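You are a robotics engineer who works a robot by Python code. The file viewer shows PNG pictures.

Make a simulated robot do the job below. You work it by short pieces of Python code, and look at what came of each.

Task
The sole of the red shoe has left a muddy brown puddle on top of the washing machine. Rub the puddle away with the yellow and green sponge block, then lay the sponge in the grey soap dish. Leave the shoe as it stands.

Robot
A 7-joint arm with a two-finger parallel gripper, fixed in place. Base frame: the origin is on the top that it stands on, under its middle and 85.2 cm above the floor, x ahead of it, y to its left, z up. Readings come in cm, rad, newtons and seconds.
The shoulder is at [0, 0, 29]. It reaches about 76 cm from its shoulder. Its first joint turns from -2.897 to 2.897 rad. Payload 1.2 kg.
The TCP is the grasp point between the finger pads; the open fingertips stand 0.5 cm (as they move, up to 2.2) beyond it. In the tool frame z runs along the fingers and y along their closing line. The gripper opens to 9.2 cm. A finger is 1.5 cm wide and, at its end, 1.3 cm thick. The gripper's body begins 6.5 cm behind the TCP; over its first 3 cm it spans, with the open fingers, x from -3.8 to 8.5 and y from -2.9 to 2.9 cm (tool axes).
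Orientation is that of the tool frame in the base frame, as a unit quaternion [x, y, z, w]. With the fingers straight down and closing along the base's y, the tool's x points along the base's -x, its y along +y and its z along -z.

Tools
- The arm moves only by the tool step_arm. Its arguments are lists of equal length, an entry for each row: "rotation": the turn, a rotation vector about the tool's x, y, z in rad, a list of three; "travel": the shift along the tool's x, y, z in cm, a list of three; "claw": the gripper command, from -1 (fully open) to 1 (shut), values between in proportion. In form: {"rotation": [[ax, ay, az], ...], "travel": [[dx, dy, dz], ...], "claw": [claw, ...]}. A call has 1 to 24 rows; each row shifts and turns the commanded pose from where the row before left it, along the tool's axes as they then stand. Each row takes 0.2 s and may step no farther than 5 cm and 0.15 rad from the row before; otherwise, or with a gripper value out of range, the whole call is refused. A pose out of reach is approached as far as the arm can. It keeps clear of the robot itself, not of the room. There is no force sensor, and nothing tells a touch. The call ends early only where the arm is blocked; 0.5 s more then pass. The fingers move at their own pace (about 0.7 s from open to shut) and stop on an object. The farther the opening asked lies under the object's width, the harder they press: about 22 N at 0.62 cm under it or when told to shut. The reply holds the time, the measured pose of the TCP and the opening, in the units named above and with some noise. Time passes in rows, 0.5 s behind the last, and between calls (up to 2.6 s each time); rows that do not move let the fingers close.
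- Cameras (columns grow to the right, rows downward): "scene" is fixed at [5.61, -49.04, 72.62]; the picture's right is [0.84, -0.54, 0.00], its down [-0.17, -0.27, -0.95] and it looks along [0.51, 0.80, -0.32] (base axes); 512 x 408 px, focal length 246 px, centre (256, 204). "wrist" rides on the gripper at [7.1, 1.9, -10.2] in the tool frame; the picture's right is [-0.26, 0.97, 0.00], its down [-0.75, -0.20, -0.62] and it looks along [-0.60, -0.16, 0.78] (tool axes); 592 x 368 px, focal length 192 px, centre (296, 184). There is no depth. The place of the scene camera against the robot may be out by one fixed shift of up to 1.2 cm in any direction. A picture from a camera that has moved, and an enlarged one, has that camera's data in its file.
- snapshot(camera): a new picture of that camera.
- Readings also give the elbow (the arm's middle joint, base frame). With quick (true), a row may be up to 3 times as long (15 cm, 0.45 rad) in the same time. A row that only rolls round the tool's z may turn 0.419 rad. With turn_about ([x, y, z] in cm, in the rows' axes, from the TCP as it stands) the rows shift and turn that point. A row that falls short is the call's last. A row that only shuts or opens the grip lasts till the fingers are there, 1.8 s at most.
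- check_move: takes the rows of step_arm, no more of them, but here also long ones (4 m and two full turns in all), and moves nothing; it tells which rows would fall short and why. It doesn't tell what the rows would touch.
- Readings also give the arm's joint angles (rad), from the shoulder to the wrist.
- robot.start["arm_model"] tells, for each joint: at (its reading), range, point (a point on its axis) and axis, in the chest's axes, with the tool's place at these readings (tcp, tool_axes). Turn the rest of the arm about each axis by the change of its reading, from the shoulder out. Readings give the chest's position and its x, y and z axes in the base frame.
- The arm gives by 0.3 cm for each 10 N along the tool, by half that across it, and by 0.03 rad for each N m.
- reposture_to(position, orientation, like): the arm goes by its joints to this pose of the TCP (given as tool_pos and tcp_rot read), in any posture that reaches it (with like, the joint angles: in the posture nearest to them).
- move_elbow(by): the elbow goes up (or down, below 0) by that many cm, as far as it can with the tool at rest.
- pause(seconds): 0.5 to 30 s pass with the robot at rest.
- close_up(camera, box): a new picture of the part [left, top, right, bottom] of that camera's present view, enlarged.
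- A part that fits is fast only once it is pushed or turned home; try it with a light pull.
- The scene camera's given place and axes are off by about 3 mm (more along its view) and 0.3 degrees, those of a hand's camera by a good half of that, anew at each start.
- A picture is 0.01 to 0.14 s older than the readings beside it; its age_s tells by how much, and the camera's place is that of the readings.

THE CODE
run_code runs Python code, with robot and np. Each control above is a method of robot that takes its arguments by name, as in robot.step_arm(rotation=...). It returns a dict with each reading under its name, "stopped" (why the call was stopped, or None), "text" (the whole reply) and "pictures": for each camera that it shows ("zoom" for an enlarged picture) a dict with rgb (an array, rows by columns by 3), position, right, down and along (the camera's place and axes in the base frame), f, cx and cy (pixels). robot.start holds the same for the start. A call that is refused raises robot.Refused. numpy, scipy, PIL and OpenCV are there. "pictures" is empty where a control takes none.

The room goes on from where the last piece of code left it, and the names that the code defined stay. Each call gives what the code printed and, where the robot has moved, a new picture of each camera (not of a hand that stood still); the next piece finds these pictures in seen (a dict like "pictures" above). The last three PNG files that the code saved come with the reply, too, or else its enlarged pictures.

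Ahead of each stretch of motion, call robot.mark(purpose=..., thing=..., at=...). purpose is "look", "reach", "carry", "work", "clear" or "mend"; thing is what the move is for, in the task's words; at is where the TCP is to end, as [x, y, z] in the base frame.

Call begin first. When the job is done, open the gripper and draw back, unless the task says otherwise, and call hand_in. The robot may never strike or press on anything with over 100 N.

Request:
begin()

```text
The code runs in /workdir/runs/start0.
time: 0.0
tool_pos: [34.15, 19.67, 24.52]
tcp_rot: [0.0, 1.0, 0.0, -0.001]
opening: 9.2
joint angles: [-0.529, 0.407, -0.01, 1.663, -0.009, 1.073, 0.525]
elbow: [12.38, 7.1, 54.5]
chest position: [0.0, -0.0, 28.93]
chest axes: [[1.0, 0.0002, 0.0], [-0.0002, 1.0, 0.0], [0.0, 0.0, 1.0]]
at 0 s; pictures: scene, wrist
```

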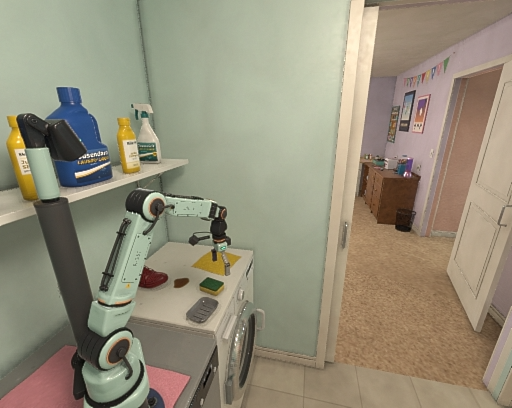

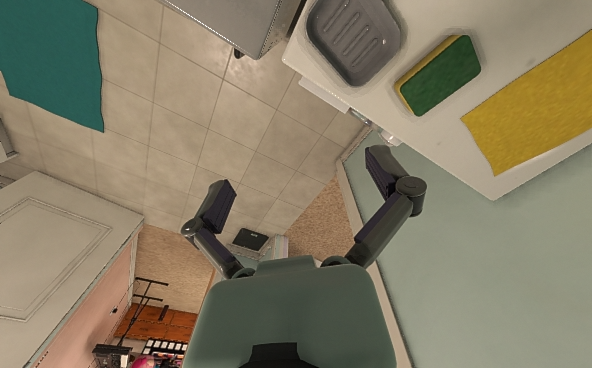

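```python
from PIL import Image
print(robot.start.keys())
for k,v in robot.start.items():
    if k!='pictures': print(k, v)
for c,p in robot.start['pictures'].items():
    print(c,{k:v for k,v in p.items() if k!='rgb'})
z=robot.close_up(camera='scene',box=[125,235,265,345])
print({k:v for k,v in z['pictures']['zoom'].items() if k!='rgb'}, z['pictures']['zoom']['rgb'].shape)
z2=robot.close_up(camera='wrist',box=[280,0,592,200])
print({k:v for k,v in z2['pictures']['zoom'].items() if k!='rgb'}, z2['pictures']['zoom']['rgb'].shape)
```

```text
dict_keys(['stopped', 'text', 'time', 'tool_pos', 'tcp_rot', 'opening', 'joint angles', 'elbow', 'chest position', 'chest axes', 'pictures', 'arm_model'])
stopped None
text time: 0.0
tool_pos: [34.15, 19.67, 24.52]
tcp_rot: [0.0, 1.0, 0.0, -0.001]
opening: 9.2
joint angles: [-0.529, 0.407, -0.01, 1.663, -0.009, 1.073, 0.525]
elbow: [12.38, 7.1, 54.5]
chest position: [0.0, -0.0, 28.93]
chest axes: [[1.0, 0.0002, 0.0], [-0.0002, 1.0, 0.0], [0.0, 0.0, 1.0]]
time 0.0
tool_pos [34.15, 19.67, 24.52]
tcp_rot [0.0, 1.0, 0.0, -0.001]
opening 9.2
joint angles [-0.529, 0.407, -0.01, 1.663, -0.009, 1.073, 0.525]
elbow [12.38, 7.1, 54.5]
chest position [0.0, -0.0, 28.93]
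chest axes [[1.0, 0.0002, 0.0], [-0.0002, 1.0, 0.0], [0.0, 0.0, 1.0]]
arm_model {'at': [-0.52831, 0.40614, -0.0103, 1.66295, -0.00855, 1.0725, 0.52622], 'range': [[-2.86234, 2.86234], [-1.46608, 2.05949], [-2.56563, 2.56563], [0.03491, 2.56563], [-1.46608, 1.46608], [-2.00713, 2.00713], [-3.00197, 3.00197]], 'point': [[0.0, 0.0, -10.0], [0.0, 0.0, 0.0], [2.97, 1.73, 8.0], [12.29, 7.14, 25.46], [30.03, 17.23, 17.77], [34.13, 19.62, 15.19], [34.13, 19.62, 8.19]], 'axis': [[0.0, 0.0, -1.0], [-0.5041, 0.8636, 0.0], [0.3412, 0.1992, 0.9186], [-0.496, 0.8683, -0.004], [-0.4132, -0.2401, -0.8784], [-0.5024, 0.8646, 0.0], [0.0, 0.0, -1.0]], 'slides': [False, False, False, False, False, False, False], 'tcp': [34.13, 19.62, -4.41], 'tool_axes': [[-1.0, -0.0002, 0.0], [-0.0002, 1.0, 0.0], [0.0, 0.0, -1.0]]}
scene {'position': array([  5.61, -49.04,  72.62]), 'right': array([ 0.8427, -0.5384,  0.    ]), 'down': array([-0.17  , -0.2662, -0.9488]), 'along': array([ 0.5108,  0.7996, -0.3158]), 'f': 246.5, 'cx': 256.0, 'cy': 204.0, 'age_s': 0.131}
wrist {'position': array([27.01, 21.53, 34.66]), 'right': array([ 2.622e-01,  9.650e-01, -4.000e-04]), 'down': array([ 0.7531, -0.2043,  0.6253]), 'along': array([ 0.6034, -0.1643, -0.7804]), 'f': 192.2, 'cx': 296.0, 'cy': 184.0, 'age_s': 0.036}
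{'position': array([  5.61, -49.04,  72.62]), 'right': array([ 0.8427, -0.5384,  0.    ]), 'down': array([-0.17  , -0.2662, -0.9488]), 'along': array([ 0.5108,  0.7996, -0.3158]), 'f': 901.7, 'cx': 479.1, 'cy': -110.5, 'age_s': 0.131} (408, 512, 3)
{'position': array([27.01, 21.53, 34.66]), 'right': array([ 2.622e-01,  9.650e-01, -4.000e-04]), 'down': array([ 0.7531, -0.2043,  0.6253]), 'along': array([ 0.6034, -0.1643, -0.7804]), 'f': 353.7, 'cx': 47.4, 'cy': 338.6, 'age_s': 0.036} (368, 592, 3)
at 0 s; pictures: 002_zoom.png, 003_zoom.png
```

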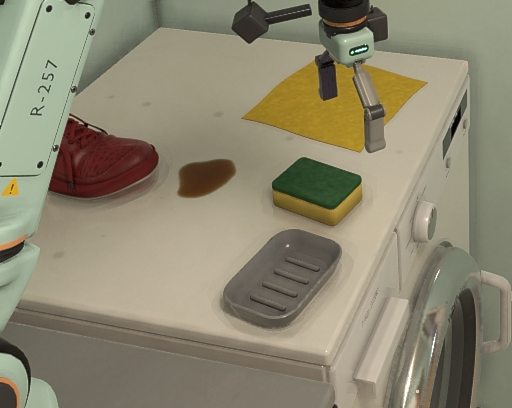

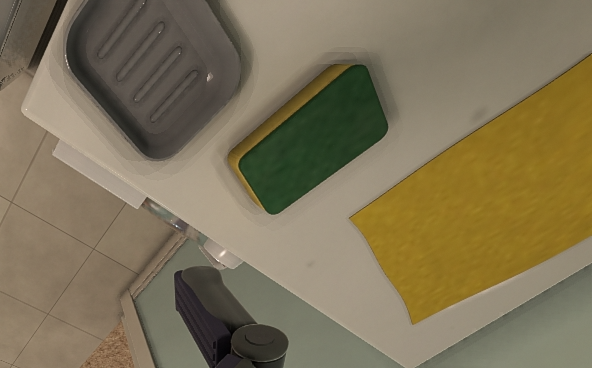

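```python
import cv2
def zoom(cam,box,name=None,scale=2):
    z=robot.close_up(camera=cam,box=box)['pictures']['zoom']
    if name:
        im=Image.fromarray(z['rgb']); im=im.resize((im.width*scale,im.height*scale),Image.LANCZOS); im.save(name)
    return z
def ray(p,u,v):
    d=np.array(p['along'])+np.array(p['right'])*(u-p['cx'])/p['f']+np.array(p['down'])*(v-p['cy'])/p['f']
    return np.array(p['position'],float), d/np.linalg.norm(d)
def onz(p,u,v,z):
    o,d=ray(p,u,v); return o+d*(z-o[2])/d[2]
def proj(p,X):
    q=np.array(X,float)-np.array(p['position']); a=q@p['along']
    return np.array([p['cx']+p['f']*(q@p['right'])/a, p['cy']+p['f']*(q@p['down'])/a])
def tri(*rays):
    A=np.zeros((3,3));b=np.zeros(3)
    for o,d in rays:
        M=np.eye(3)-np.outer(d,d);A+=M;b+=M@o
    X=np.linalg.solve(A,b)
    return X,[float(np.linalg.norm(np.cross(X-o,d))) for o,d in rays]
sA=zoom('scene',[165,260,245,330],'sA.png')
wA=zoom('wrist',[280,0,500,135],'wA.png')
sB=zoom('scene',[130,240,215,310],'sB.png')
for z in (sA,wA,sB): print(z['f'],z['cx'],z['cy'],z['rgb'].shape)
```

```text
1437.0 553.3 -326.4 (408, 512, 3)
517.3 43.1 495.1 (368, 592, 3)
1437.0 742.7 -209.8 (408, 512, 3)
at 0 s; pictures: sA.png, wA.png, sB.png
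```

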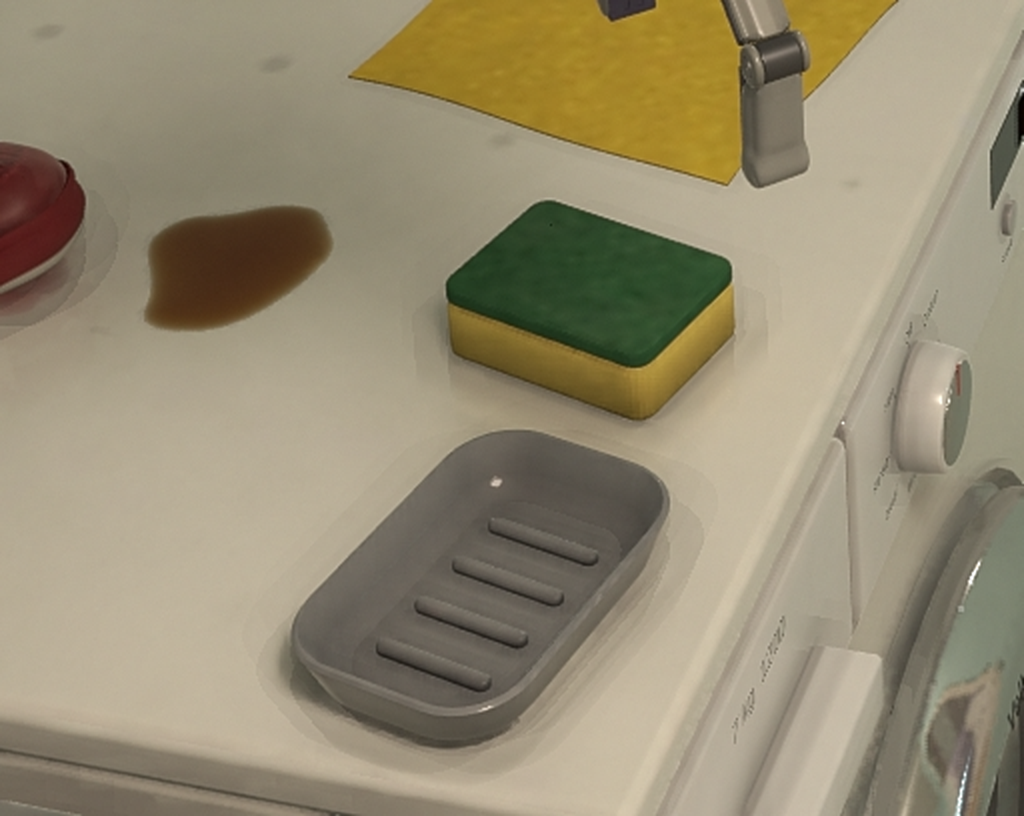

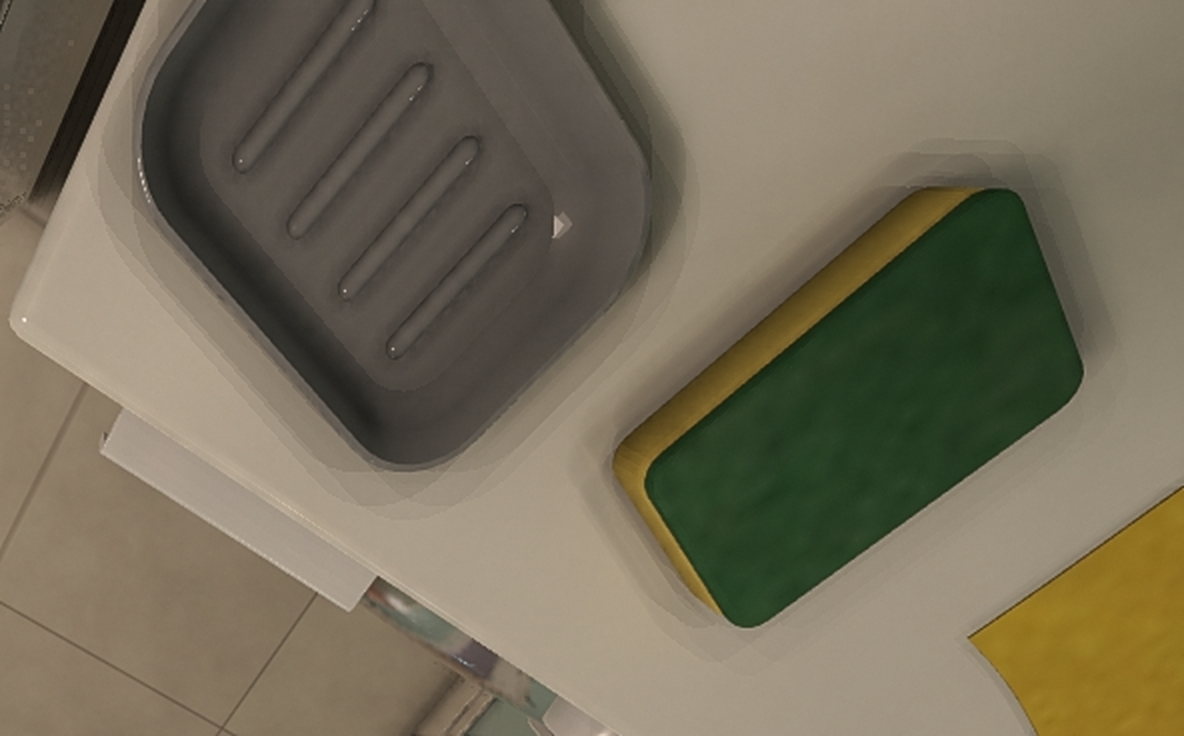

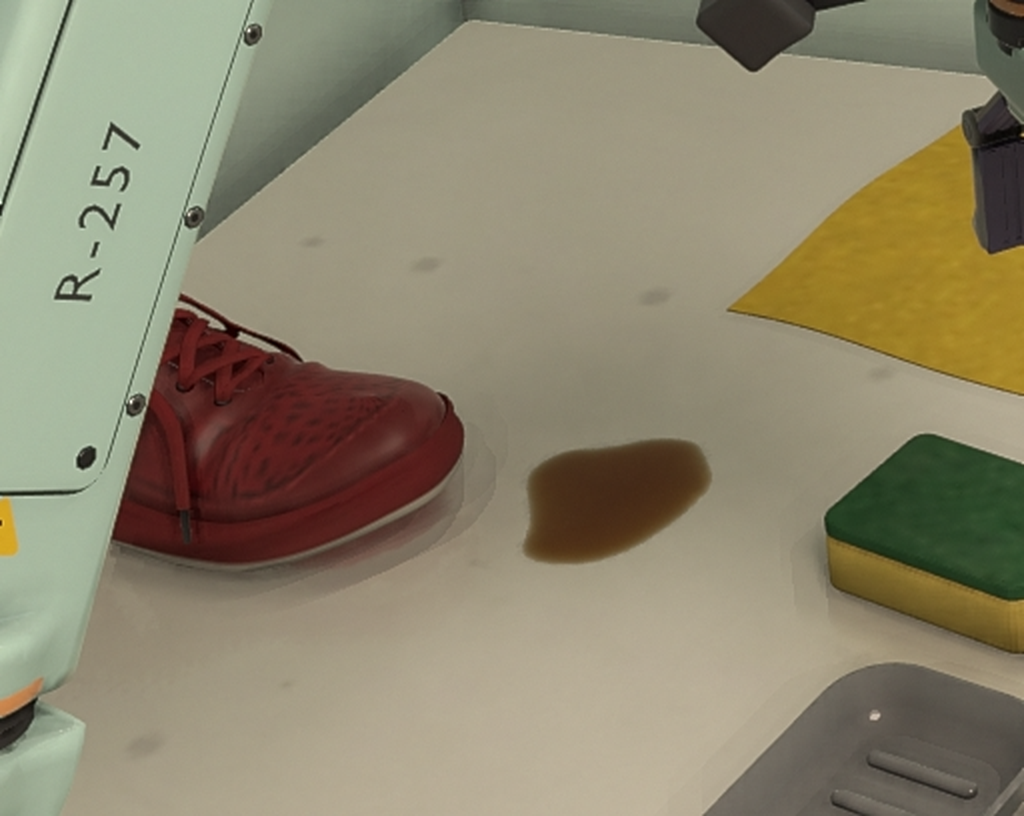

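```python
np.set_printoptions(precision=2,suppress=True)
def T(s,w): 
    return tri(ray(sA,s[0]/2,s[1]/2),ray(wA,w[0]/2,w[1]/2))
pairs={'cloth':((727,183),(968,637)),'r1b':((493,525),(520,212)),'r1f':((594,558),(393,351)),'r2b':((457,565),(471,146)),'r2f':((559,598),(346,292)),
'r3b':((420,604),(423,72)),'r3f':((523,639),(296,229)),'r4f':((486,683),(241,163)),
's_nf':((637,355),(650,478)),'s_ff':((727,266),(745,622)),'s_fb':((549,204),(1078,383)),'s_nb':((452,285),(1005,196))}
for k,(s,w) in pairs.items(): print(k,*T(s,w))
```

```text
cloth [47.02 46.27  1.19] [0.7244593303463239, 0.72445933034631]
r1b [31.28 31.63  2.16] [0.470939799045226, 0.47093979904523836]
r1f [33.59 28.37  1.98] [0.5369392638938943, 0.536939263893889]
r2b [29.59 30.5   2.13] [0.42603846806500234, 0.42603846806500634]
r2f [31.88 27.27  1.98] [0.5100644530917845, 0.5100644530917999]
r3b [27.9  29.45  2.13] [0.4236114681386656, 0.42361146813866646]
r3f [30.18 26.18  2.  ] [0.4919436071667232, 0.4919436071667226]
r4f [28.49 25.05  1.97] [0.46572130032706827, 0.4657213003270696]
s_nf [37.93 34.29  4.51] [0.5659400102540211, 0.5659400102540124]
s_ff [43.02 37.53  4.16] [0.6620589146088306, 0.6620589146088253]
s_fb [38.49 44.42  4.76] [0.7089922129186887, 0.7089922129186967]
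s_nb [33.54 41.25  5.15] [0.514014645394027, 0.5140146453940324]
at 0 s; pictures: none, as the robot has not moved
```

```python
sG=zoom('scene',[185,205,255,280])
im=cv2.resize(sG['rgb'],None,fx=2,fy=2,interpolation=cv2.INTER_CUBIC).copy()
t=np.array([34.15,19.67,24.52])
for sy in (-1,1):
  for dy in (4.6,5.9):
    for dx in (-.75,.75):
        q=proj(sG,t+[dx,sy*dy,-0.5])*2; cv2.circle(im,(int(q[0]),int(q[1])),2,(255,0,0),-1); print(sy,dy,dx,q)
Image.fromarray(im).save('g.png')
for z in (0,1.0):
    print('z',z)
    for uv in [(525,548),(530,475),(570,450),(680,438),(710,475),(670,525),(590,562)]: print(' puddle',onz(sB,uv[0]/2,uv[1]/2,z))
    for uv in [(445,490),(380,530),(240,572),(115,545)]: print(' shoe',onz(sB,uv[0]/2,uv[1]/2,z))
    print('toe',onz(sB,464/2,435/2,z+2.5))
```

```text
-1 4.6 -0.75 [535.19 796.57]
-1 4.6 0.75 [580.21 780.6 ]
-1 5.9 -0.75 [553.92 818.72]
-1 5.9 0.75 [599.35 802.34]
1 4.6 -0.75 [415.22 654.68]
1 4.6 0.75 [457.56 641.26]
1 5.9 -0.75 [399.86 636.52]
1 5.9 0.75 [441.84 623.41]
z 0
 puddle [25.27 52.69  0.  ]
 puddle [26.73 57.4   0.  ]
 puddle [28.61 58.23  0.  ]
 puddle [32.76 56.58  0.  ]
 puddle [33.   53.39  0.  ]
 puddle [30.58 51.03  0.  ]
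 puddle [27.2  50.43  0.  ]
 shoe [23.52 58.25  0.  ]
 shoe [20.67 56.98  0.  ]
 shoe [15.43 57.22  0.  ]
 shoe [11.55 61.68  0.  ]
toe [24.46 57.89  2.5 ]
z 1.0
 puddle [25.   51.29  1.  ]
 puddle [26.44 55.93  1.  ]
 puddle [28.29 56.75  1.  ]
 puddle [32.39 55.12  1.  ]
 puddle [32.63 51.98  1.  ]
 puddle [30.24 49.65  1.  ]
 puddle [26.9  49.06  1.  ]
 shoe [23.27 56.78  1.  ]
 shoe [20.46 55.52  1.  ]
 shoe [15.3  55.75  1.  ]
 shoe [11.47 60.15  1.  ]
toe [24.19 56.36  3.5 ]
at 0 s; pictures: g.png
```

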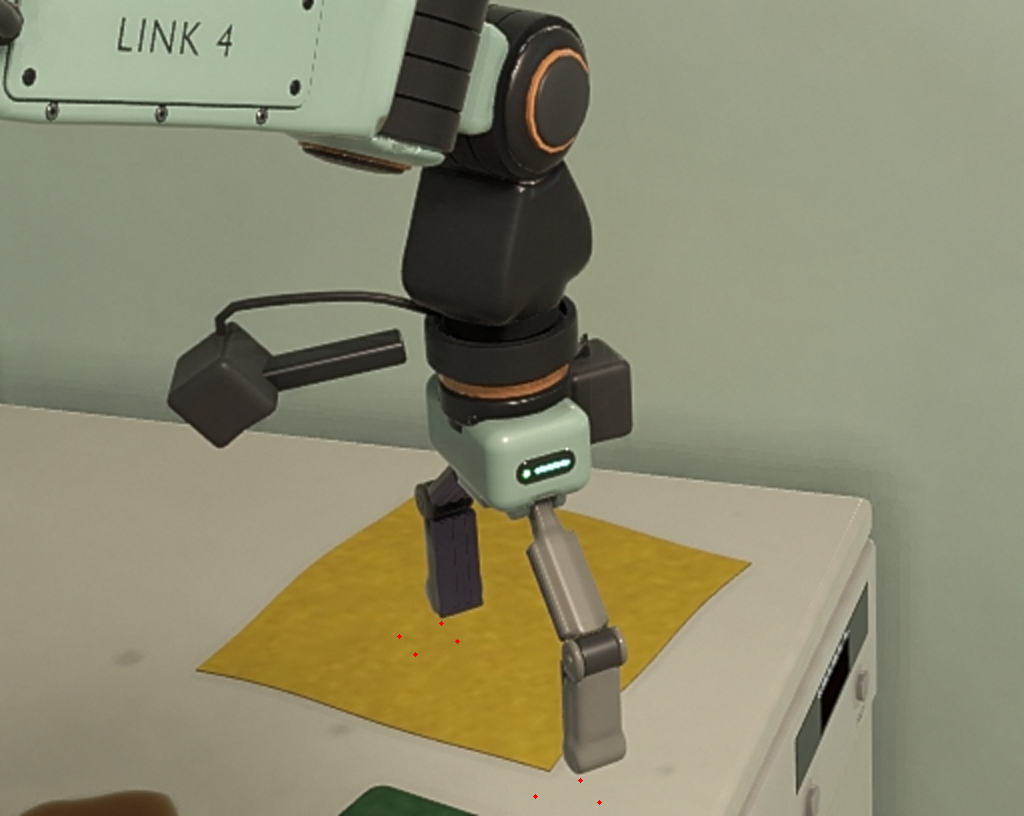

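```python
from scipy.optimize import least_squares
from scipy.spatial.transform import Rotation as Rot
def corr(p,x):
    q=dict(p); R=Rot.from_rotvec(x[3:6]).as_matrix()
    q['position']=np.array(p['position'])+x[:3]
    for k in ('right','down','along'): q[k]=R@np.array(p[k])
    return q
fing=[(t+[-.75,4.6,-.5],(442,617)),(t+[.75,4.6,-.5],(483,605)),(t+[-.75,-5.9,-.5],(580,773)),(t+[.75,-5.9,-.5],(625,757))]
def res(x):
    r=[]
    g=corr(sG,x); a=corr(sA,x); w=corr(wA,x[6:])
    for X,uv in fing: r+=list((proj(g,X)*2-uv)/4)
    for k,(s,ww) in pairs.items():
        o1,d1=ray(a,s[0]/2,s[1]/2);o2,d2=ray(w,ww[0]/2,ww[1]/2)
        n=np.cross(d1,d2);n/=np.linalg.norm(n); r.append((o1-o2)@n/(0.2 if k[0]=='s' else 0.08))
    r+=list(x[:3]/0.7)+list(x[3:6]/0.004)+list(x[6:9]/0.15)+list(x[9:12]/0.003)
    return np.array(r)
sol=least_squares(res,np.zeros(12)); xs=sol.x; print(xs[:3],xs[3:6]*57.3,xs[6:9],xs[9:]*57.3,sol.fun)
a=corr(sA,xs); w=corr(wA,xs[6:]); b=corr(sB,xs)
for k,(s,ww) in pairs.items(): print(k,*tri(ray(a,s[0]/2,s[1]/2),ray(w,ww[0]/2,ww[1]/2)))
for z in (0,):
    print('z',z)
    for uv in [(525,548),(530,475),(570,450),(680,438),(710,475),(670,525),(590,562)]: print(' puddle',onz(b,uv[0]/2,uv[1]/2,z))
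    for uv in [(445,490),(380,530),(240,572),(115,545)]: print(' shoe',onz(b,uv[0]/2,uv[1]/2,z))
    print('toe',onz(b,464/2,435/2,z+2.5))
```

```text
[-0.9  -0.41 -0.74] [-0.08  0.08  0.13] [-0.03  0.01 -0.01] [ 0.01  0.03 -0.02] [-0.33 -0.31 -0.12 -0.56  0.07  0.53  0.04  0.56  0.02  0.25  0.08  0.63
  0.05 -0.1  -0.21 -0.25  0.5   0.27 -1.15 -0.41 -1.28 -0.59 -1.05 -0.34
  0.34  0.56 -0.23  0.04 -0.05  0.05  0.2  -0.14]
cloth [47.04 47.18 -0.38] [0.0007712809631137695, 0.000771280963108934]
r1b [31.01 32.44  0.06] [0.010108253421357514, 0.01010825342136753]
r1f [33.33 28.87  0.18] [0.0030389522728358938, 0.0030389522728394257]
r2b [29.25 31.23  0.06] [0.025012042042216086, 0.025012042042214255]
r2f [31.57 27.73  0.18] [0.0018453048888068865, 0.001845304888794753]
r3b [27.49 30.11  0.09] [0.004166524047163086, 0.004166524047166733]
r3f [29.81 26.58  0.2 ] [0.008493651298690157, 0.008493651298679959]
r4f [28.06 25.4   0.2 ] [0.010042329211090396, 0.010042329211090892]
s_nf [37.87 35.11  2.66] [0.04996930150053477, 0.049969301500537355]
s_ff [42.97 38.22  2.62] [0.027203921379534098, 0.027203921379529896]
s_fb [38.84 46.62  1.95] [0.11465873460613309, 0.1146587346061355]
s_nb [33.65 43.39  2.2 ] [0.0410581064736456, 0.04105810647365734]
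z 0
 puddle [23.81 50.97  0.  ]
 puddle [25.24 55.6   0.  ]
 puddle [27.09 56.43  0.  ]
 puddle [31.19 54.8   0.  ]
 puddle [31.44 51.66  0.  ]
 puddle [29.06 49.33  0.  ]
 puddle [25.71 48.74  0.  ]
 shoe [22.06 56.45  0.  ]
 shoe [19.25 55.19  0.  ]
 shoe [14.08 55.42  0.  ]
 shoe [10.24 59.82  0.  ]
toe [22.99 56.04  2.5 ]
at 0 s; pictures: none, as the robot has not moved
```

```python
def sdf(P,cx,cy,yaw,hl,hw,r):
    c,s=np.cos(yaw),np.sin(yaw); d=P[:,:2]-[cx,cy]
    u=np.abs(d@[c,s])-(hl-r); v=np.abs(d@[-s,c])-(hw-r)
    return np.hypot(np.maximum(u,0),np.maximum(v,0))+np.minimum(np.maximum(u,v),0)-r
def fitrr(views,x0):
    def f(x):
        return np.concatenate([sdf(np.array([onz(p,u/sc,v/sc,x[6]) for u,v in pts]),*x[:6]) for p,sc,pts in views])
    s=least_squares(f,x0); return s.x,s.fun
ds=[(293,635),(300,612),(340,567),(400,503),(455,448),(490,432),(525,430),(580,447),(640,467),(662,485),(669,505),(600,603),(530,683),(500,706),(450,716),(400,706),(330,679),(300,657)]
dw=[(190,0),(150,70),(138,140),(150,200),(190,260),(280,360),(360,450),(400,470),(440,466),(480,437),(560,355),(630,280),(650,220),(645,160),(610,90),(550,0)]
x,f=fitrr([(a,2,ds),(w,2,dw)],[30,29,.57,6.5,4,2,2]); print('dish',x,np.degrees(x[2]),f)
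ss=[(448,280),(490,242),(535,204),(552,200),(640,229),(722,258),(732,270),(690,313),(650,355),(632,358),(540,326),(455,297)]
sw=[(646,482),(655,465),(800,340),(975,195),(1000,189),(1020,198),(1050,280),(1083,370),(1075,398),(920,512),(765,622),(745,627),(728,618),(685,555)]
x,f=fitrr([(a,2,ss),(w,2,sw)],[38.3,40.8,2.12,4.8,3.2,.6,2.4]); print('sponge',x,np.degrees(x[2]),f)
for z in (-0.8,-0.4,0):
    P=np.array([onz(a,u/2,v/2,z) for u,v in [(455,352),(540,385),(628,417),(655,413),(695,372),(733,332)]]); print(z,sdf(P,*x[:6]))
    P=np.array([onz(w,u/2,v/2,z) for u,v in [(622,440),(760,320),(905,195),(615,475),(660,545)]]); print(z,sdf(P,*x[:6]))
am=robot.start['arm_model']
def fk(q):
    R=np.eye(3);tt=np.zeros(3); pts=[]
    for i in range(7):
        Ri=Rot.from_rotvec(np.array(am['axis'][i])/np.linalg.norm(am['axis'][i])*(q[i]-am['at'][i])).as_matrix(); p=np.array(am['point'][i])
        pts.append(R@p+tt+[0,0,28.93])
        tt=R@(p-Ri@p)+tt; R=R@Ri
    return R@np.array(am['tcp'])+tt+[0,0,28.93], R@np.array(am['tool_axes']).T, pts
print(fk(robot.start['joint angles'])[:2])
```

```text
dish [29.53 28.96  0.59  6.29  4.49  2.62  1.65] 33.73879692787573 [-0.05 -0.05 -0.03  0.02  0.05  0.1   0.04 -0.06 -0.06 -0.06  0.01  0.06
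 -0.03  0.03 -0.03  0.05  0.03 -0.06  0.08  0.01 -0.04 -0.06  0.01 -0.01
 -0.    0.06  0.09 -0.02 -0.06  0.03 -0.01 -0.05  0.05 -0.01]
sponge [38.31 40.74  2.1   4.82  3.36  0.81  2.42] 120.30788764263951 [-0.06  0.01  0.02  0.01 -0.03 -0.09 -0.09 -0.07  0.07 -0.03 -0.04  0.05
  0.08 -0.01  0.02  0.02 -0.08 -0.01  0.    0.04  0.12  0.05  0.   -0.04
 -0.    0.07]
-0.8 [-0.15 -0.51 -0.56 -0.4  -0.43 -0.12]
-0.8 [-0.31 -0.26 -0.2  -0.09 -0.1 ]
-0.4 [-0.12 -0.11 -0.16 -0.09 -0.12 -0.15]
-0.4 [-0.12 -0.08 -0.05 -0.03 -0.03]
0 [0.23 0.28 0.27 0.29 0.2  0.14]
0 [0.08 0.1  0.13 0.05 0.04]
(array([34.09, 19.65, 24.48]), array([[-1., -0., -0.],
       [-0.,  1., -0.],
       [ 0., -0., -1.]]))
at 0 s; pictures: none, as the robot has not moved
```

```python
from scipy.spatial.transform import Slerp
LEAN=np.radians(24)
def ori(yaw_deg,lean=LEAN):
    # fingers lean outward toward yaw; closing line horizontal; camera on the near side
    y=np.radians(yaw_deg); o=np.array([np.cos(y),np.sin(y),0]); up=np.array([0,0,1.])
    z=o*np.sin(lean)-up*np.cos(lean); x=-o*np.cos(lean)-up*np.sin(lean)
    return np.column_stack([x,np.cross(z,x),z])
cmd={'p':np.array(robot.start['tool_pos'],float),'R':Rot.from_quat(robot.start['tcp_rot']).as_matrix()}
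def rows(poses):
    p,R=cmd['p'],cmd['R']; ro=[];tr=[];cl=[]
    for P,Q,c in poses:
        tr.append((R.T@(np.array(P)-p)).tolist()); ro.append(Rot.from_matrix(R.T@Q).as_rotvec().tolist()); cl.append(float(c)); p,R=np.array(P,float),Q
    return dict(rotation=ro,travel=tr,claw=cl)
def run(poses):
    global last
    r=robot.step_arm(**rows(poses)); last=r
    cmd['p'],cmd['R']=np.array(poses[-1][0],float),poses[-1][1]
    Rm=Rot.from_quat(r['tcp_rot']).as_matrix()
    print('t',r['time'],'stopped',r['stopped'],'pos',r['tool_pos'],'err',np.array(r['tool_pos'])-cmd['p'],'roterr deg',np.degrees(Rot.from_matrix(Rm@cmd['R'].T).as_rotvec()),'open',r['opening'],'q',r['joint angles'])
    return r
def ease(n,k=0.25):
    s=np.linspace(0,1,2001); v=np.minimum(1,np.minimum(s,1-s)/k+0.15); c=np.cumsum(v); c=(c-c[0])/(c[-1]-c[0])
    return np.interp(np.arange(1,n+1)/n,s,c)
G=np.array([38.4,40.6,2.5]); YG=120.3
pre=G-ori(YG)[:,2]*4+[0,0,6]
p0=cmd['p'].copy()
ap=[(p0+(pre-p0)*s+np.array([0,0,2.5])*np.sin(np.pi*s),ori(YG*s,LEAN*s),-1) for s in ease(18,0.18)]
rw=rows(ap); print(np.linalg.norm(rw['rotation'],axis=1),np.linalg.norm(rw['travel'],axis=1),pre)
print(robot.check_move(**rw)['text'])
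tst=[(pre,ori(YG),-1),(G,ori(YG),-1),(G+[0,0,5],ori(YG),1),([27,52.5,6],ori(65),1),([27,52.5,2.3],ori(65),1),([34,52,2.3],ori(65),1),([29.5,29,8],ori(33.7),1),([29.5,29,3],ori(33.7),1)]
print(robot.check_move(**rows(tst))['text'])
```

```text
[0.04 0.08 0.12 0.14 0.14 0.14 0.14 0.14 0.14 0.14 0.14 0.14 0.14 0.14
 0.14 0.12 0.08 0.04] [0.4  0.81 1.21 1.33 1.35 1.37 1.4  1.44 1.49 1.54 1.59 1.65 1.7  1.75
 1.79 1.65 1.11 0.55] [39.22 39.2  12.15]
every row is in reach
every row is in reach
at 0 s; pictures: scene, wrist
```

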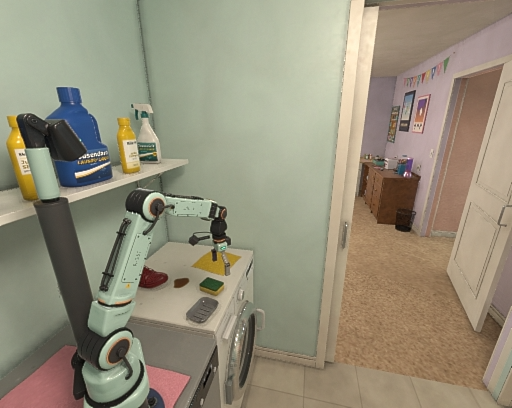

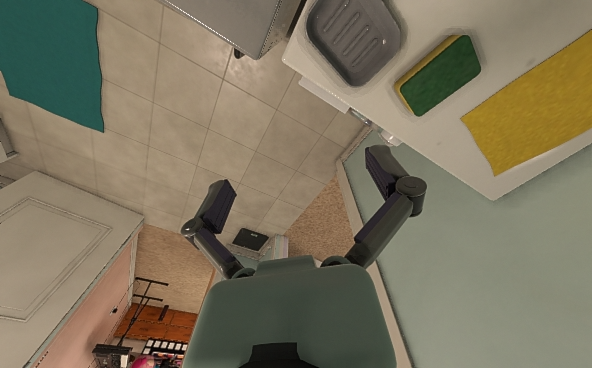

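```python
robot.mark(purpose='reach',thing='yellow and green sponge block',at=G.tolist())
r=run(ap)
print(r.keys())
```

```text
t 4.1 stopped None pos [39.32, 39.25, 12.3] err [0.1  0.05 0.15] roterr deg [ 0.14 -0.14  0.08] open 9.2 q [-0.534, 1.248, 0.154, 0.668, -0.661, 1.119, -0.908]
dict_keys(['stopped', 'text', 'time', 'tool_pos', 'tcp_rot', 'opening', 'joint angles', 'elbow', "joints allow a turn about the tool's z of", 'chest position', 'chest axes', 'pictures'])
at 4 s; pictures: scene, wrist
```

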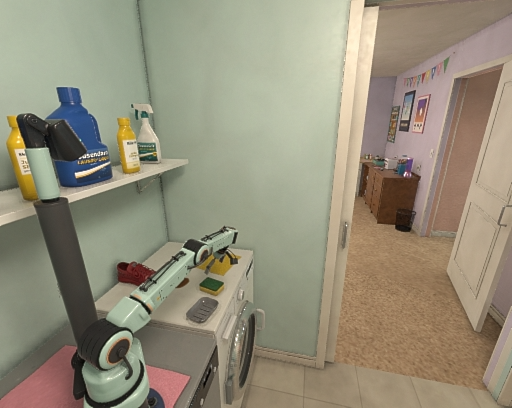

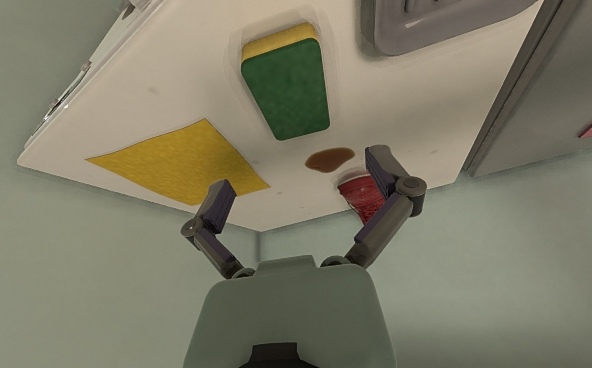

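```python
print(last['text'])
w2=zoom('wrist',[190,10,390,150],'w2.png')
w3=zoom('wrist',[280,130,400,225],'w3.png')
s2=zoom('scene',[105,240,205,310],'s2.png')
w2full=seen['wrist']
for z in (w2,w3,s2): print(z['f'],z['cx'],z['cy'],z['position'])
```

```text
time: 4.1
tool_pos: [39.32, 39.25, 12.3]
tcp_rot: [0.849, -0.486, -0.18, -0.105]
opening: 9.2
joint angles: [-0.534, 1.248, 0.154, 0.668, -0.661, 1.119, -0.908]
elbow: [24.11, 15.27, 35.15]
joints allow a turn about the tool's z of: [5.411, -2.443]
chest position: [0.0, -0.0, 28.93]
chest axes: [[1.0, 0.0, 0.0], [0.0, 1.0, 0.0], [0.0, 0.0, 1.0]]
505.3 311.8 457.4 [42.85 28.92 18.68]
744.7 125.6 209.2 [42.85 28.92 18.68]
1262.3 773.1 -159.5 [  5.61 -49.04  72.62]
at 4 s; pictures: w2.png, w3.png, s2.png
```

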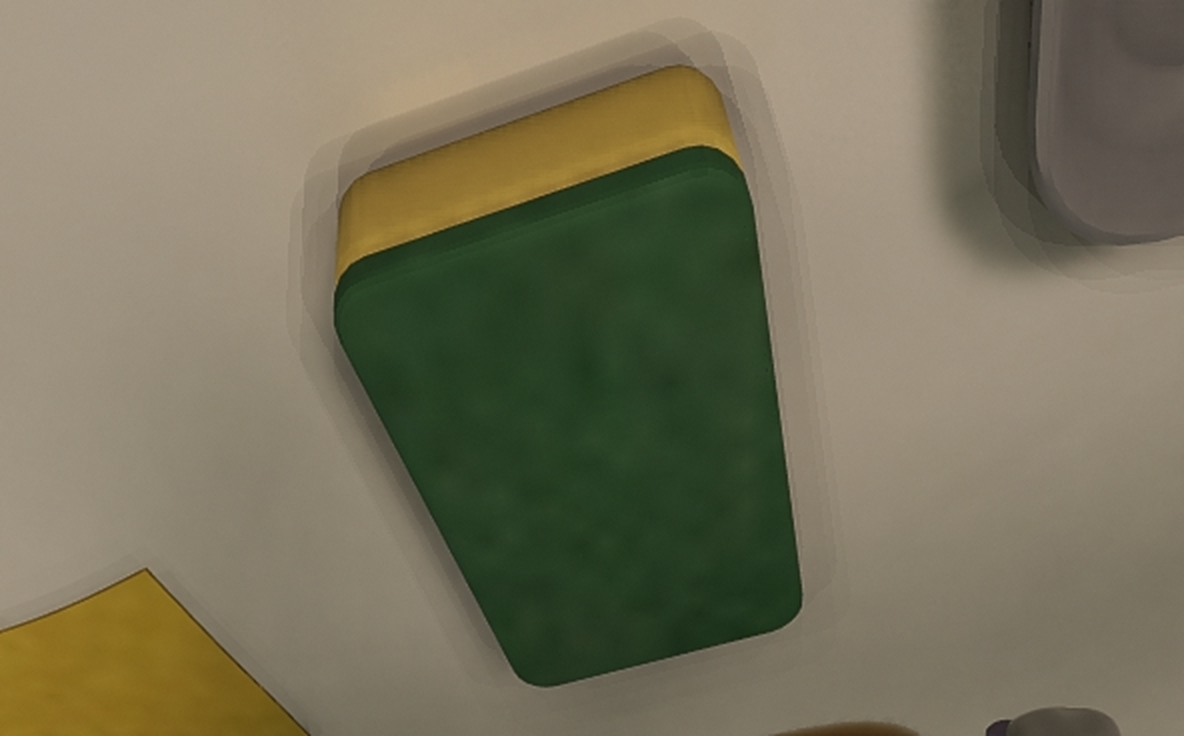

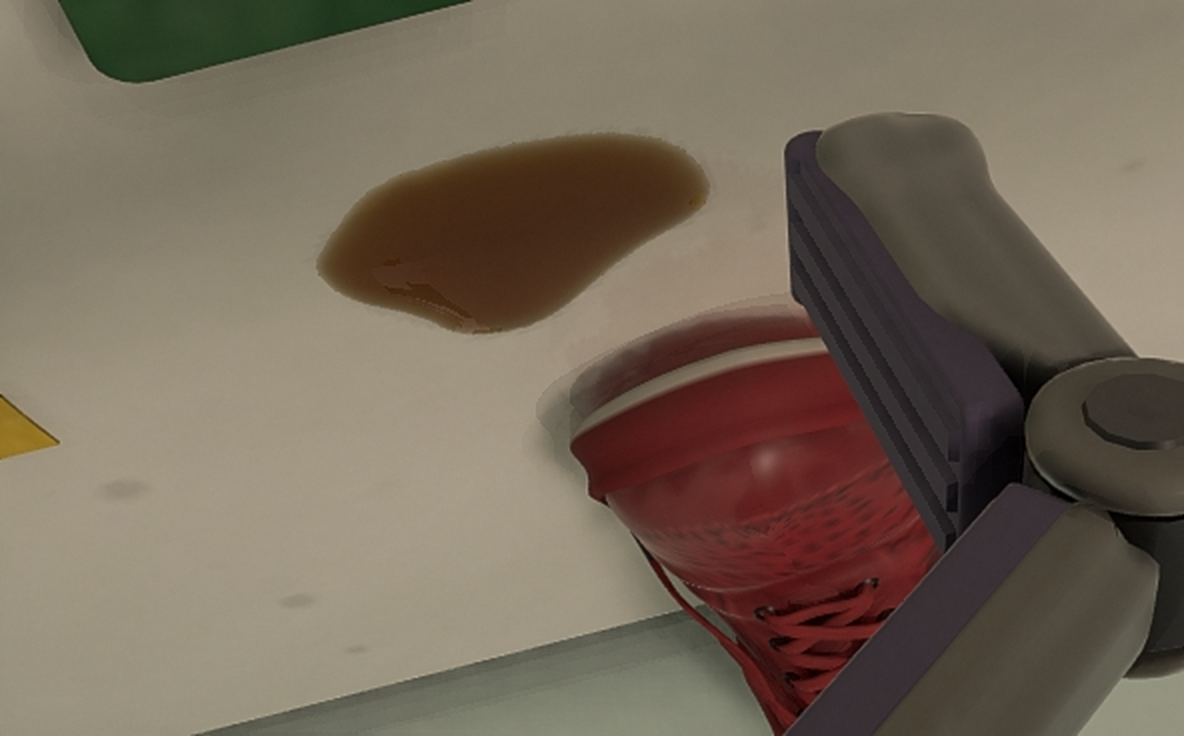

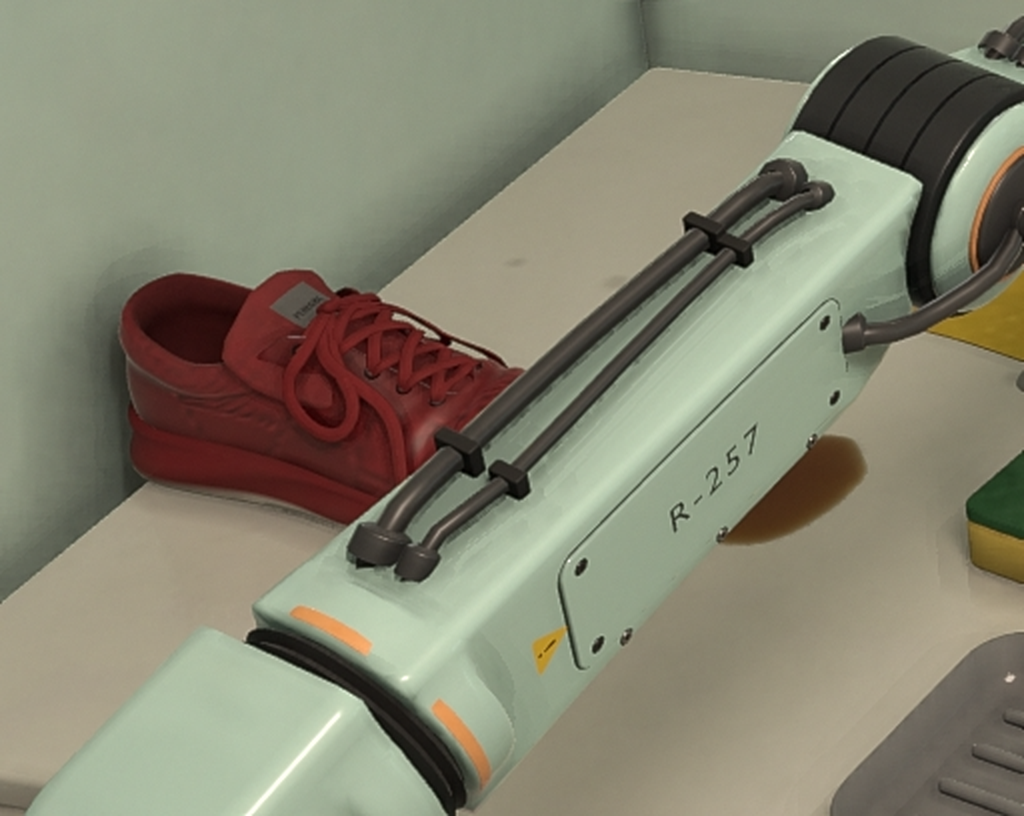

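```python
R0=Rot.from_quat(robot.start['tcp_rot']).as_matrix(); R1=Rot.from_quat(last['tcp_rot']).as_matrix()
def wc(p,R,x): return corr(p,np.r_[R@x[:3],R@x[3:6]])
sw2=[(800,590),(777,400),(755,225),(790,622),(670,657),(550,687),(520,672),(430,503),(345,340),(370,290),(520,233),(690,178)]
sw2s=sw2[:9]
def res2(x):
    S=x[:6];W=x[6:12];zt=x[12];sp=x[13:20]
    g=corr(sG,S);a=corr(sA,S);b=corr(sB,S);wa=wc(wA,R0,W);v2=wc(w2,R1,W);v3=wc(w3,R1,W)
    r=[]
    for X,uv in fing: r+=list((proj(g,X)*2-uv)/4)
    def rr(*obs):
        rs=[ray(p,u/2,v/2) for p,(u,v) in obs]; X,_=tri(*rs)
        return X,np.concatenate([np.cross(X-o,d) for o,d in rs])
    for k,(s,ww) in pairs.items():
        if k[0]=='r': r+=list(rr((a,s),(wa,ww))[1]/0.05)
    X,e=rr((a,(727,183)),(wa,(968,637)),(v2,(147,569))); r+=list(e/0.05); r.append((X[2]-zt-0.15)/0.1)
    X,e=rr((b,(727,310)),(v3,(60,442))); r+=list(e/0.05); r.append((X[2]-zt-0.15)/0.1)
    for s,ww in [((654,296),(123,489)),((426,264),(297,601))]:
        X,e=rr((b,s),(v3,ww)); r+=list(e/0.08); r.append((X[2]-zt)/0.1)
    for p,pts in ((a,ss),(wa,sw),(v2,sw2s)):
        r+=list(sdf(np.array([onz(p,u/2,v/2,sp[6]) for u,v in pts]),*sp[:6])/0.1)
    for p,pts in ((a,[(455,352),(540,385),(628,417),(655,413),(695,372)]),(wa,[(622,440),(760,320),(905,195),(660,545)]),(v2,[(375,171),(520,117),(660,69)])):
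        r+=list(sdf(np.array([onz(p,u/2,v/2,zt+0.1) for u,v in pts]),*sp[:6])/0.1)
    r+=list(S[:3]/0.7)+list(S[3:6]/0.004)+list(W[:3]/0.15)+list(W[3:]/0.003)
    return np.array(r)
s=least_squares(res2,np.r_[xs[:6],np.zeros(6),-0.25,38.3,40.7,2.1,4.8,3.3,.8,2.5]); X2=s.x
print(X2[:3],X2[3:6]*57.3,X2[6:9],X2[9:12]*57.3,'zt',X2[12],'sponge',X2[13:],np.degrees(X2[15]),'rms',np.sqrt(np.mean(s.fun**2)))
print('sd',np.sqrt(np.diag(np.linalg.inv(s.jac.T@s.jac)))[12:])
S=X2[:6];W=X2[6:12];zt=X2[12]
a=corr(sA,S);b=corr(sB,S);wa=wc(wA,R0,W);v2=wc(w2,R1,W);v3=wc(w3,R1,W)
x,f=fitrr([(a,2,ds),(wa,2,dw)],[30,29,.57,6.5,4,2,2]); print('dish',x,np.degrees(x[2])); dish=x
for k,(s_,ww) in pairs.items():
    if k[0]=='r': print(k,tri(ray(a,s_[0]/2,s_[1]/2),ray(wa,ww[0]/2,ww[1]/2))[0])
def topview(p,z,x0=10,x1=46,y0=40,y1=68,k=20):
    xx,yy=np.meshgrid(np.arange(x0,x1,1/k),np.arange(y1,y0,-1/k))
    q=np.stack([xx,yy,np.full_like(xx,z)],-1)-p['position']; d=q@p['along']
    u=p['cx']+p['f']*(q@p['right'])/d; v=p['cy']+p['f']*(q@p['down'])/d
    im=cv2.remap(p['rgb'],(u-.5).astype('f'),(v-.5).astype('f'),cv2.INTER_LINEAR).copy()
    for X in range(int(np.ceil(x0/5))*5,x1,5): cv2.line(im,((X-x0)*k,0),((X-x0)*k,8),(0,0,255),1); cv2.putText(im,str(X),((X-x0)*k,20),0,.4,(0,0,255))
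    for Y in range(int(np.ceil(y0/5))*5,y1,5): cv2.putText(im,str(Y),(0,(y1-Y)*k),0,.4,(0,0,255))
    for X in range(int(np.ceil(x0/5))*5,x1,5):
        for Y in range(int(np.ceil(y0/5))*5,y1,5): cv2.circle(im,((X-x0)*k,(y1-Y)*k),1,(0,0,255),-1)
    return im
Image.fromarray(np.hstack([topview(b,zt),topview(v3,zt)])).save('top.png')
Image.fromarray(np.hstack([topview(b,2.0),topview(v3,2.0)])).save('top2.png')
```

```text
[-0.66 -0.42 -1.04] [0.19 0.28 0.17] [0.26 0.02 0.04] [-0.07 -0.08 -0.03] zt -0.06252716046236793 sponge [38.   40.6   2.11  4.79  3.27  0.65  2.81] 120.63487599228853 rms 0.5033786779365867
sd [0.16 0.05 0.08 0.01 0.04 0.03 0.13 0.14]
dish [29.34 28.95  0.59  6.25  4.47  2.59  1.93] 33.79538347891245
r1b [30.81 32.38  0.39]
r1f [33.13 28.86  0.46]
r2b [29.07 31.19  0.38]
r2f [31.38 27.73  0.46]
r3b [27.32 30.08  0.41]
r3f [29.63 26.59  0.47]
r4f [27.89 25.41  0.47]
at 4 s; pictures: top.png, top2.png
```

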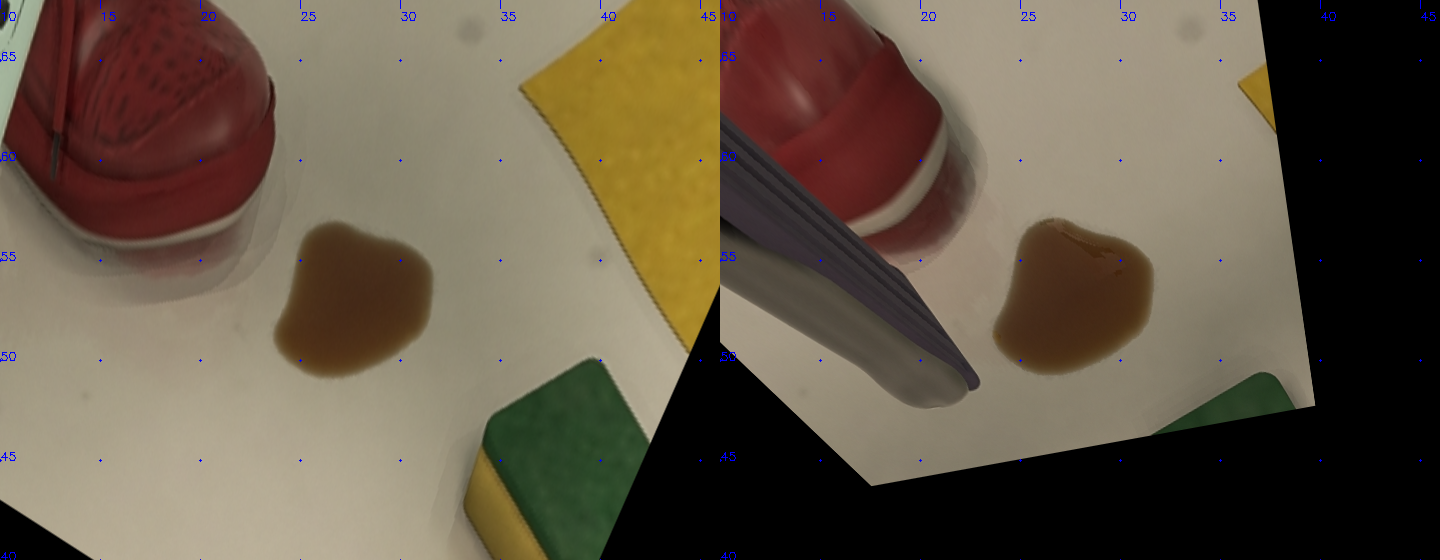

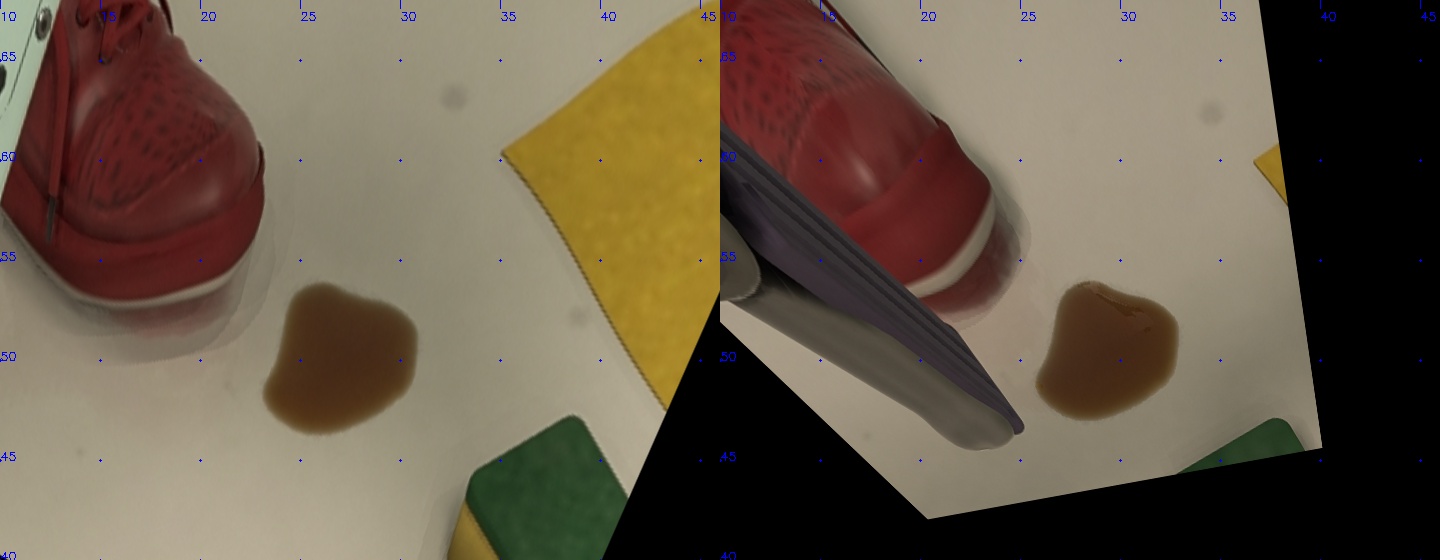

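```python
YG=120.6; G=np.array([38.08,40.32,2.55])
claw=lambda w_: 1-2*w_/9.2
HOLD=claw(5.5)
p0=cmd['p'].copy()
robot.mark(purpose='reach',thing='yellow and green sponge block',at=G.tolist())
P=[(p0+(G-p0)*s,ori(YG),-1) for s in ease(7,0.35)]
P+=[(G,ori(YG),-1),(G,ori(YG),HOLD),(G,ori(YG),HOLD)]
r=run(P)
zg=zoom('wrist',[170,60,430,260],'zg.png')
zs=zoom('scene',[180,245,250,305],'zs.png')
```

```text
t 6.8 stopped None pos [38.18, 40.22, 2.74] err [ 0.1  -0.1   0.19] roterr deg [ 0.01 -0.32 -0.34] open 5.68 q [-0.588, 1.44, 0.084, 0.618, -0.611, 0.962, -0.976]
at 7 s; pictures: scene, wrist, zg.png, zs.png
```

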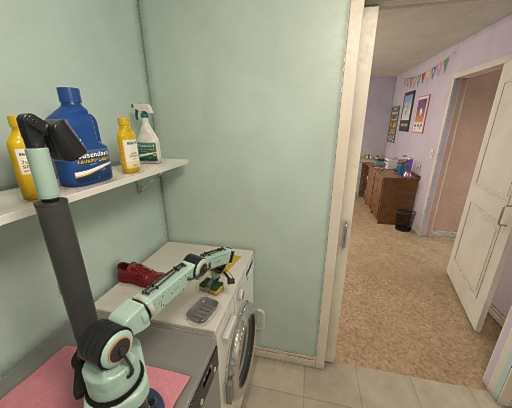

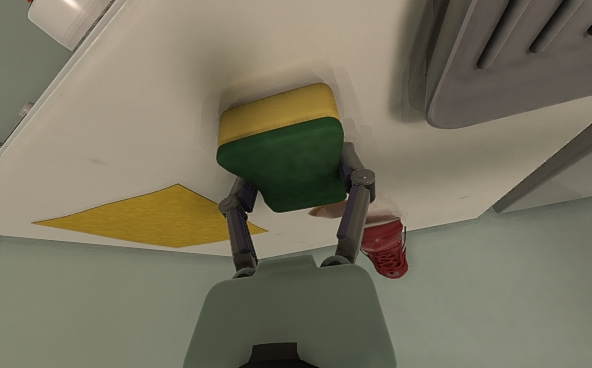

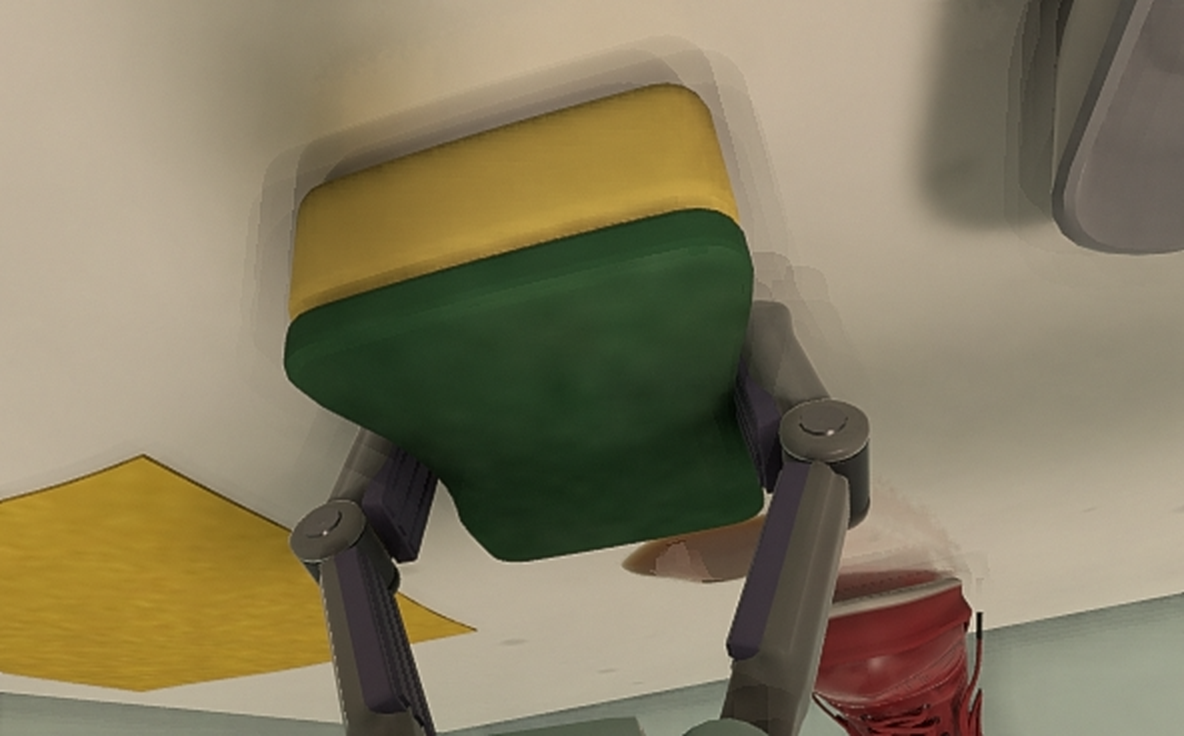

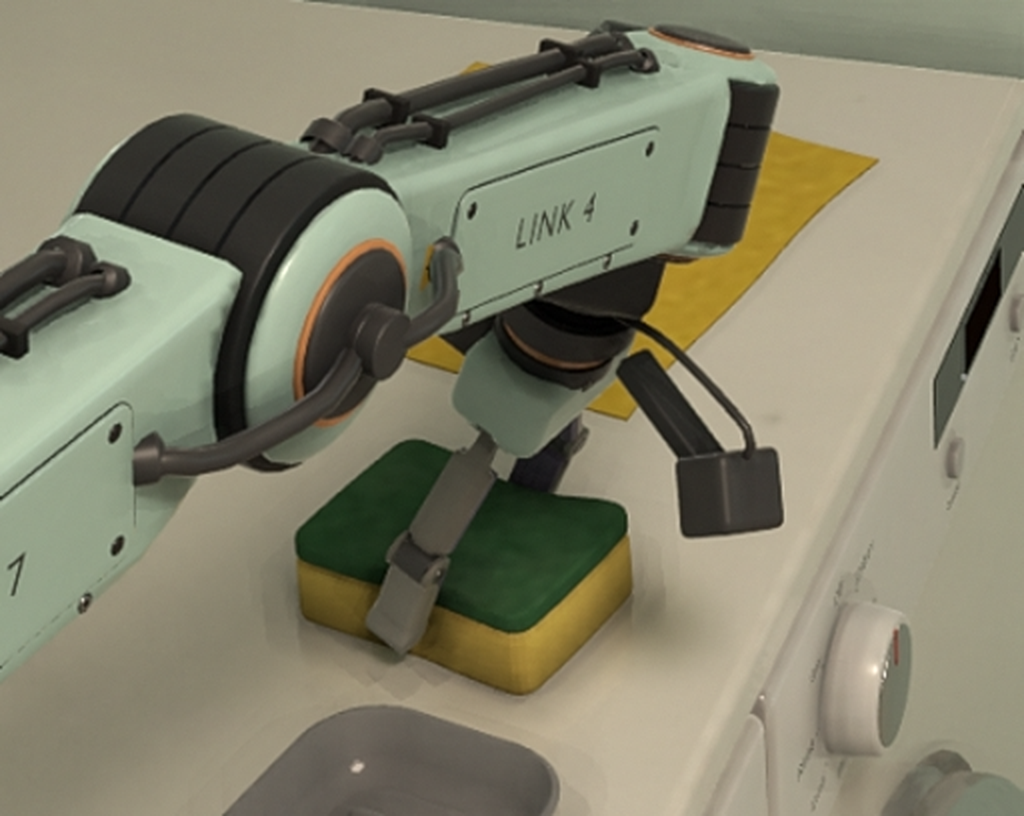

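```python
Rg=Rot.from_quat(last['tcp_rot']).as_matrix(); pg=np.array(last['tool_pos'])
c=corr(zs,S); vg=wc(zg,Rg,W)
def onplane(p,u,v,P0,n):
    o,d=ray(p,u,v); return o+d*((P0-o)@n)/(d@n)
print('tool y',Rg[:,1])
for uv in [(403,655),(367,628)]:
    X=onplane(c,uv[0]/2,uv[1]/2,pg+Rg[:,1]*4.1,Rg[:,1]); print(X,Rg.T@(X-pg))
o_=np.array([np.cos(np.radians(YG)),np.sin(np.radians(YG)),0])
P0=np.array([38.0,40.6,0])-o_*4.79
for uv in [(330,181),(500,127),(650,86),(310,311),(500,259),(690,211)]:
    print(onplane(vg,uv[0]/2,uv[1]/2,P0,o_))
for uv in [(540,560),(740,523)]:
    print('far top',onplane(vg,uv[0]/2,uv[1]/2,P0+o_*9.5,o_))
print('cloth',tri(ray(vg,144/2,456/2),ray(wa,968/2,637/2),ray(v2,147/2,569/2)))
```

```text
tool y [-0.86 -0.5  -0.  ]
[34.68 38.1   0.78] [0.85 4.1  1.75]
[33.97 39.31  1.32] [-0.65  4.1   1.81]
[42.33 37.6   0.33]
[40.05 36.25  0.25]
[38.19 35.15  0.33]
[42.45 37.67  2.74]
[40.17 36.32  2.71]
[38.09 35.09  2.75]
far top [37.37 45.7   3.2 ]
far top [33.17 43.22  3.21]
cloth (array([46.67, 46.95,  0.06]), [0.03179028251613053, 0.03200036188701764, 0.0442887235966646])
at 7 s; pictures: none, as the robot has not moved
```

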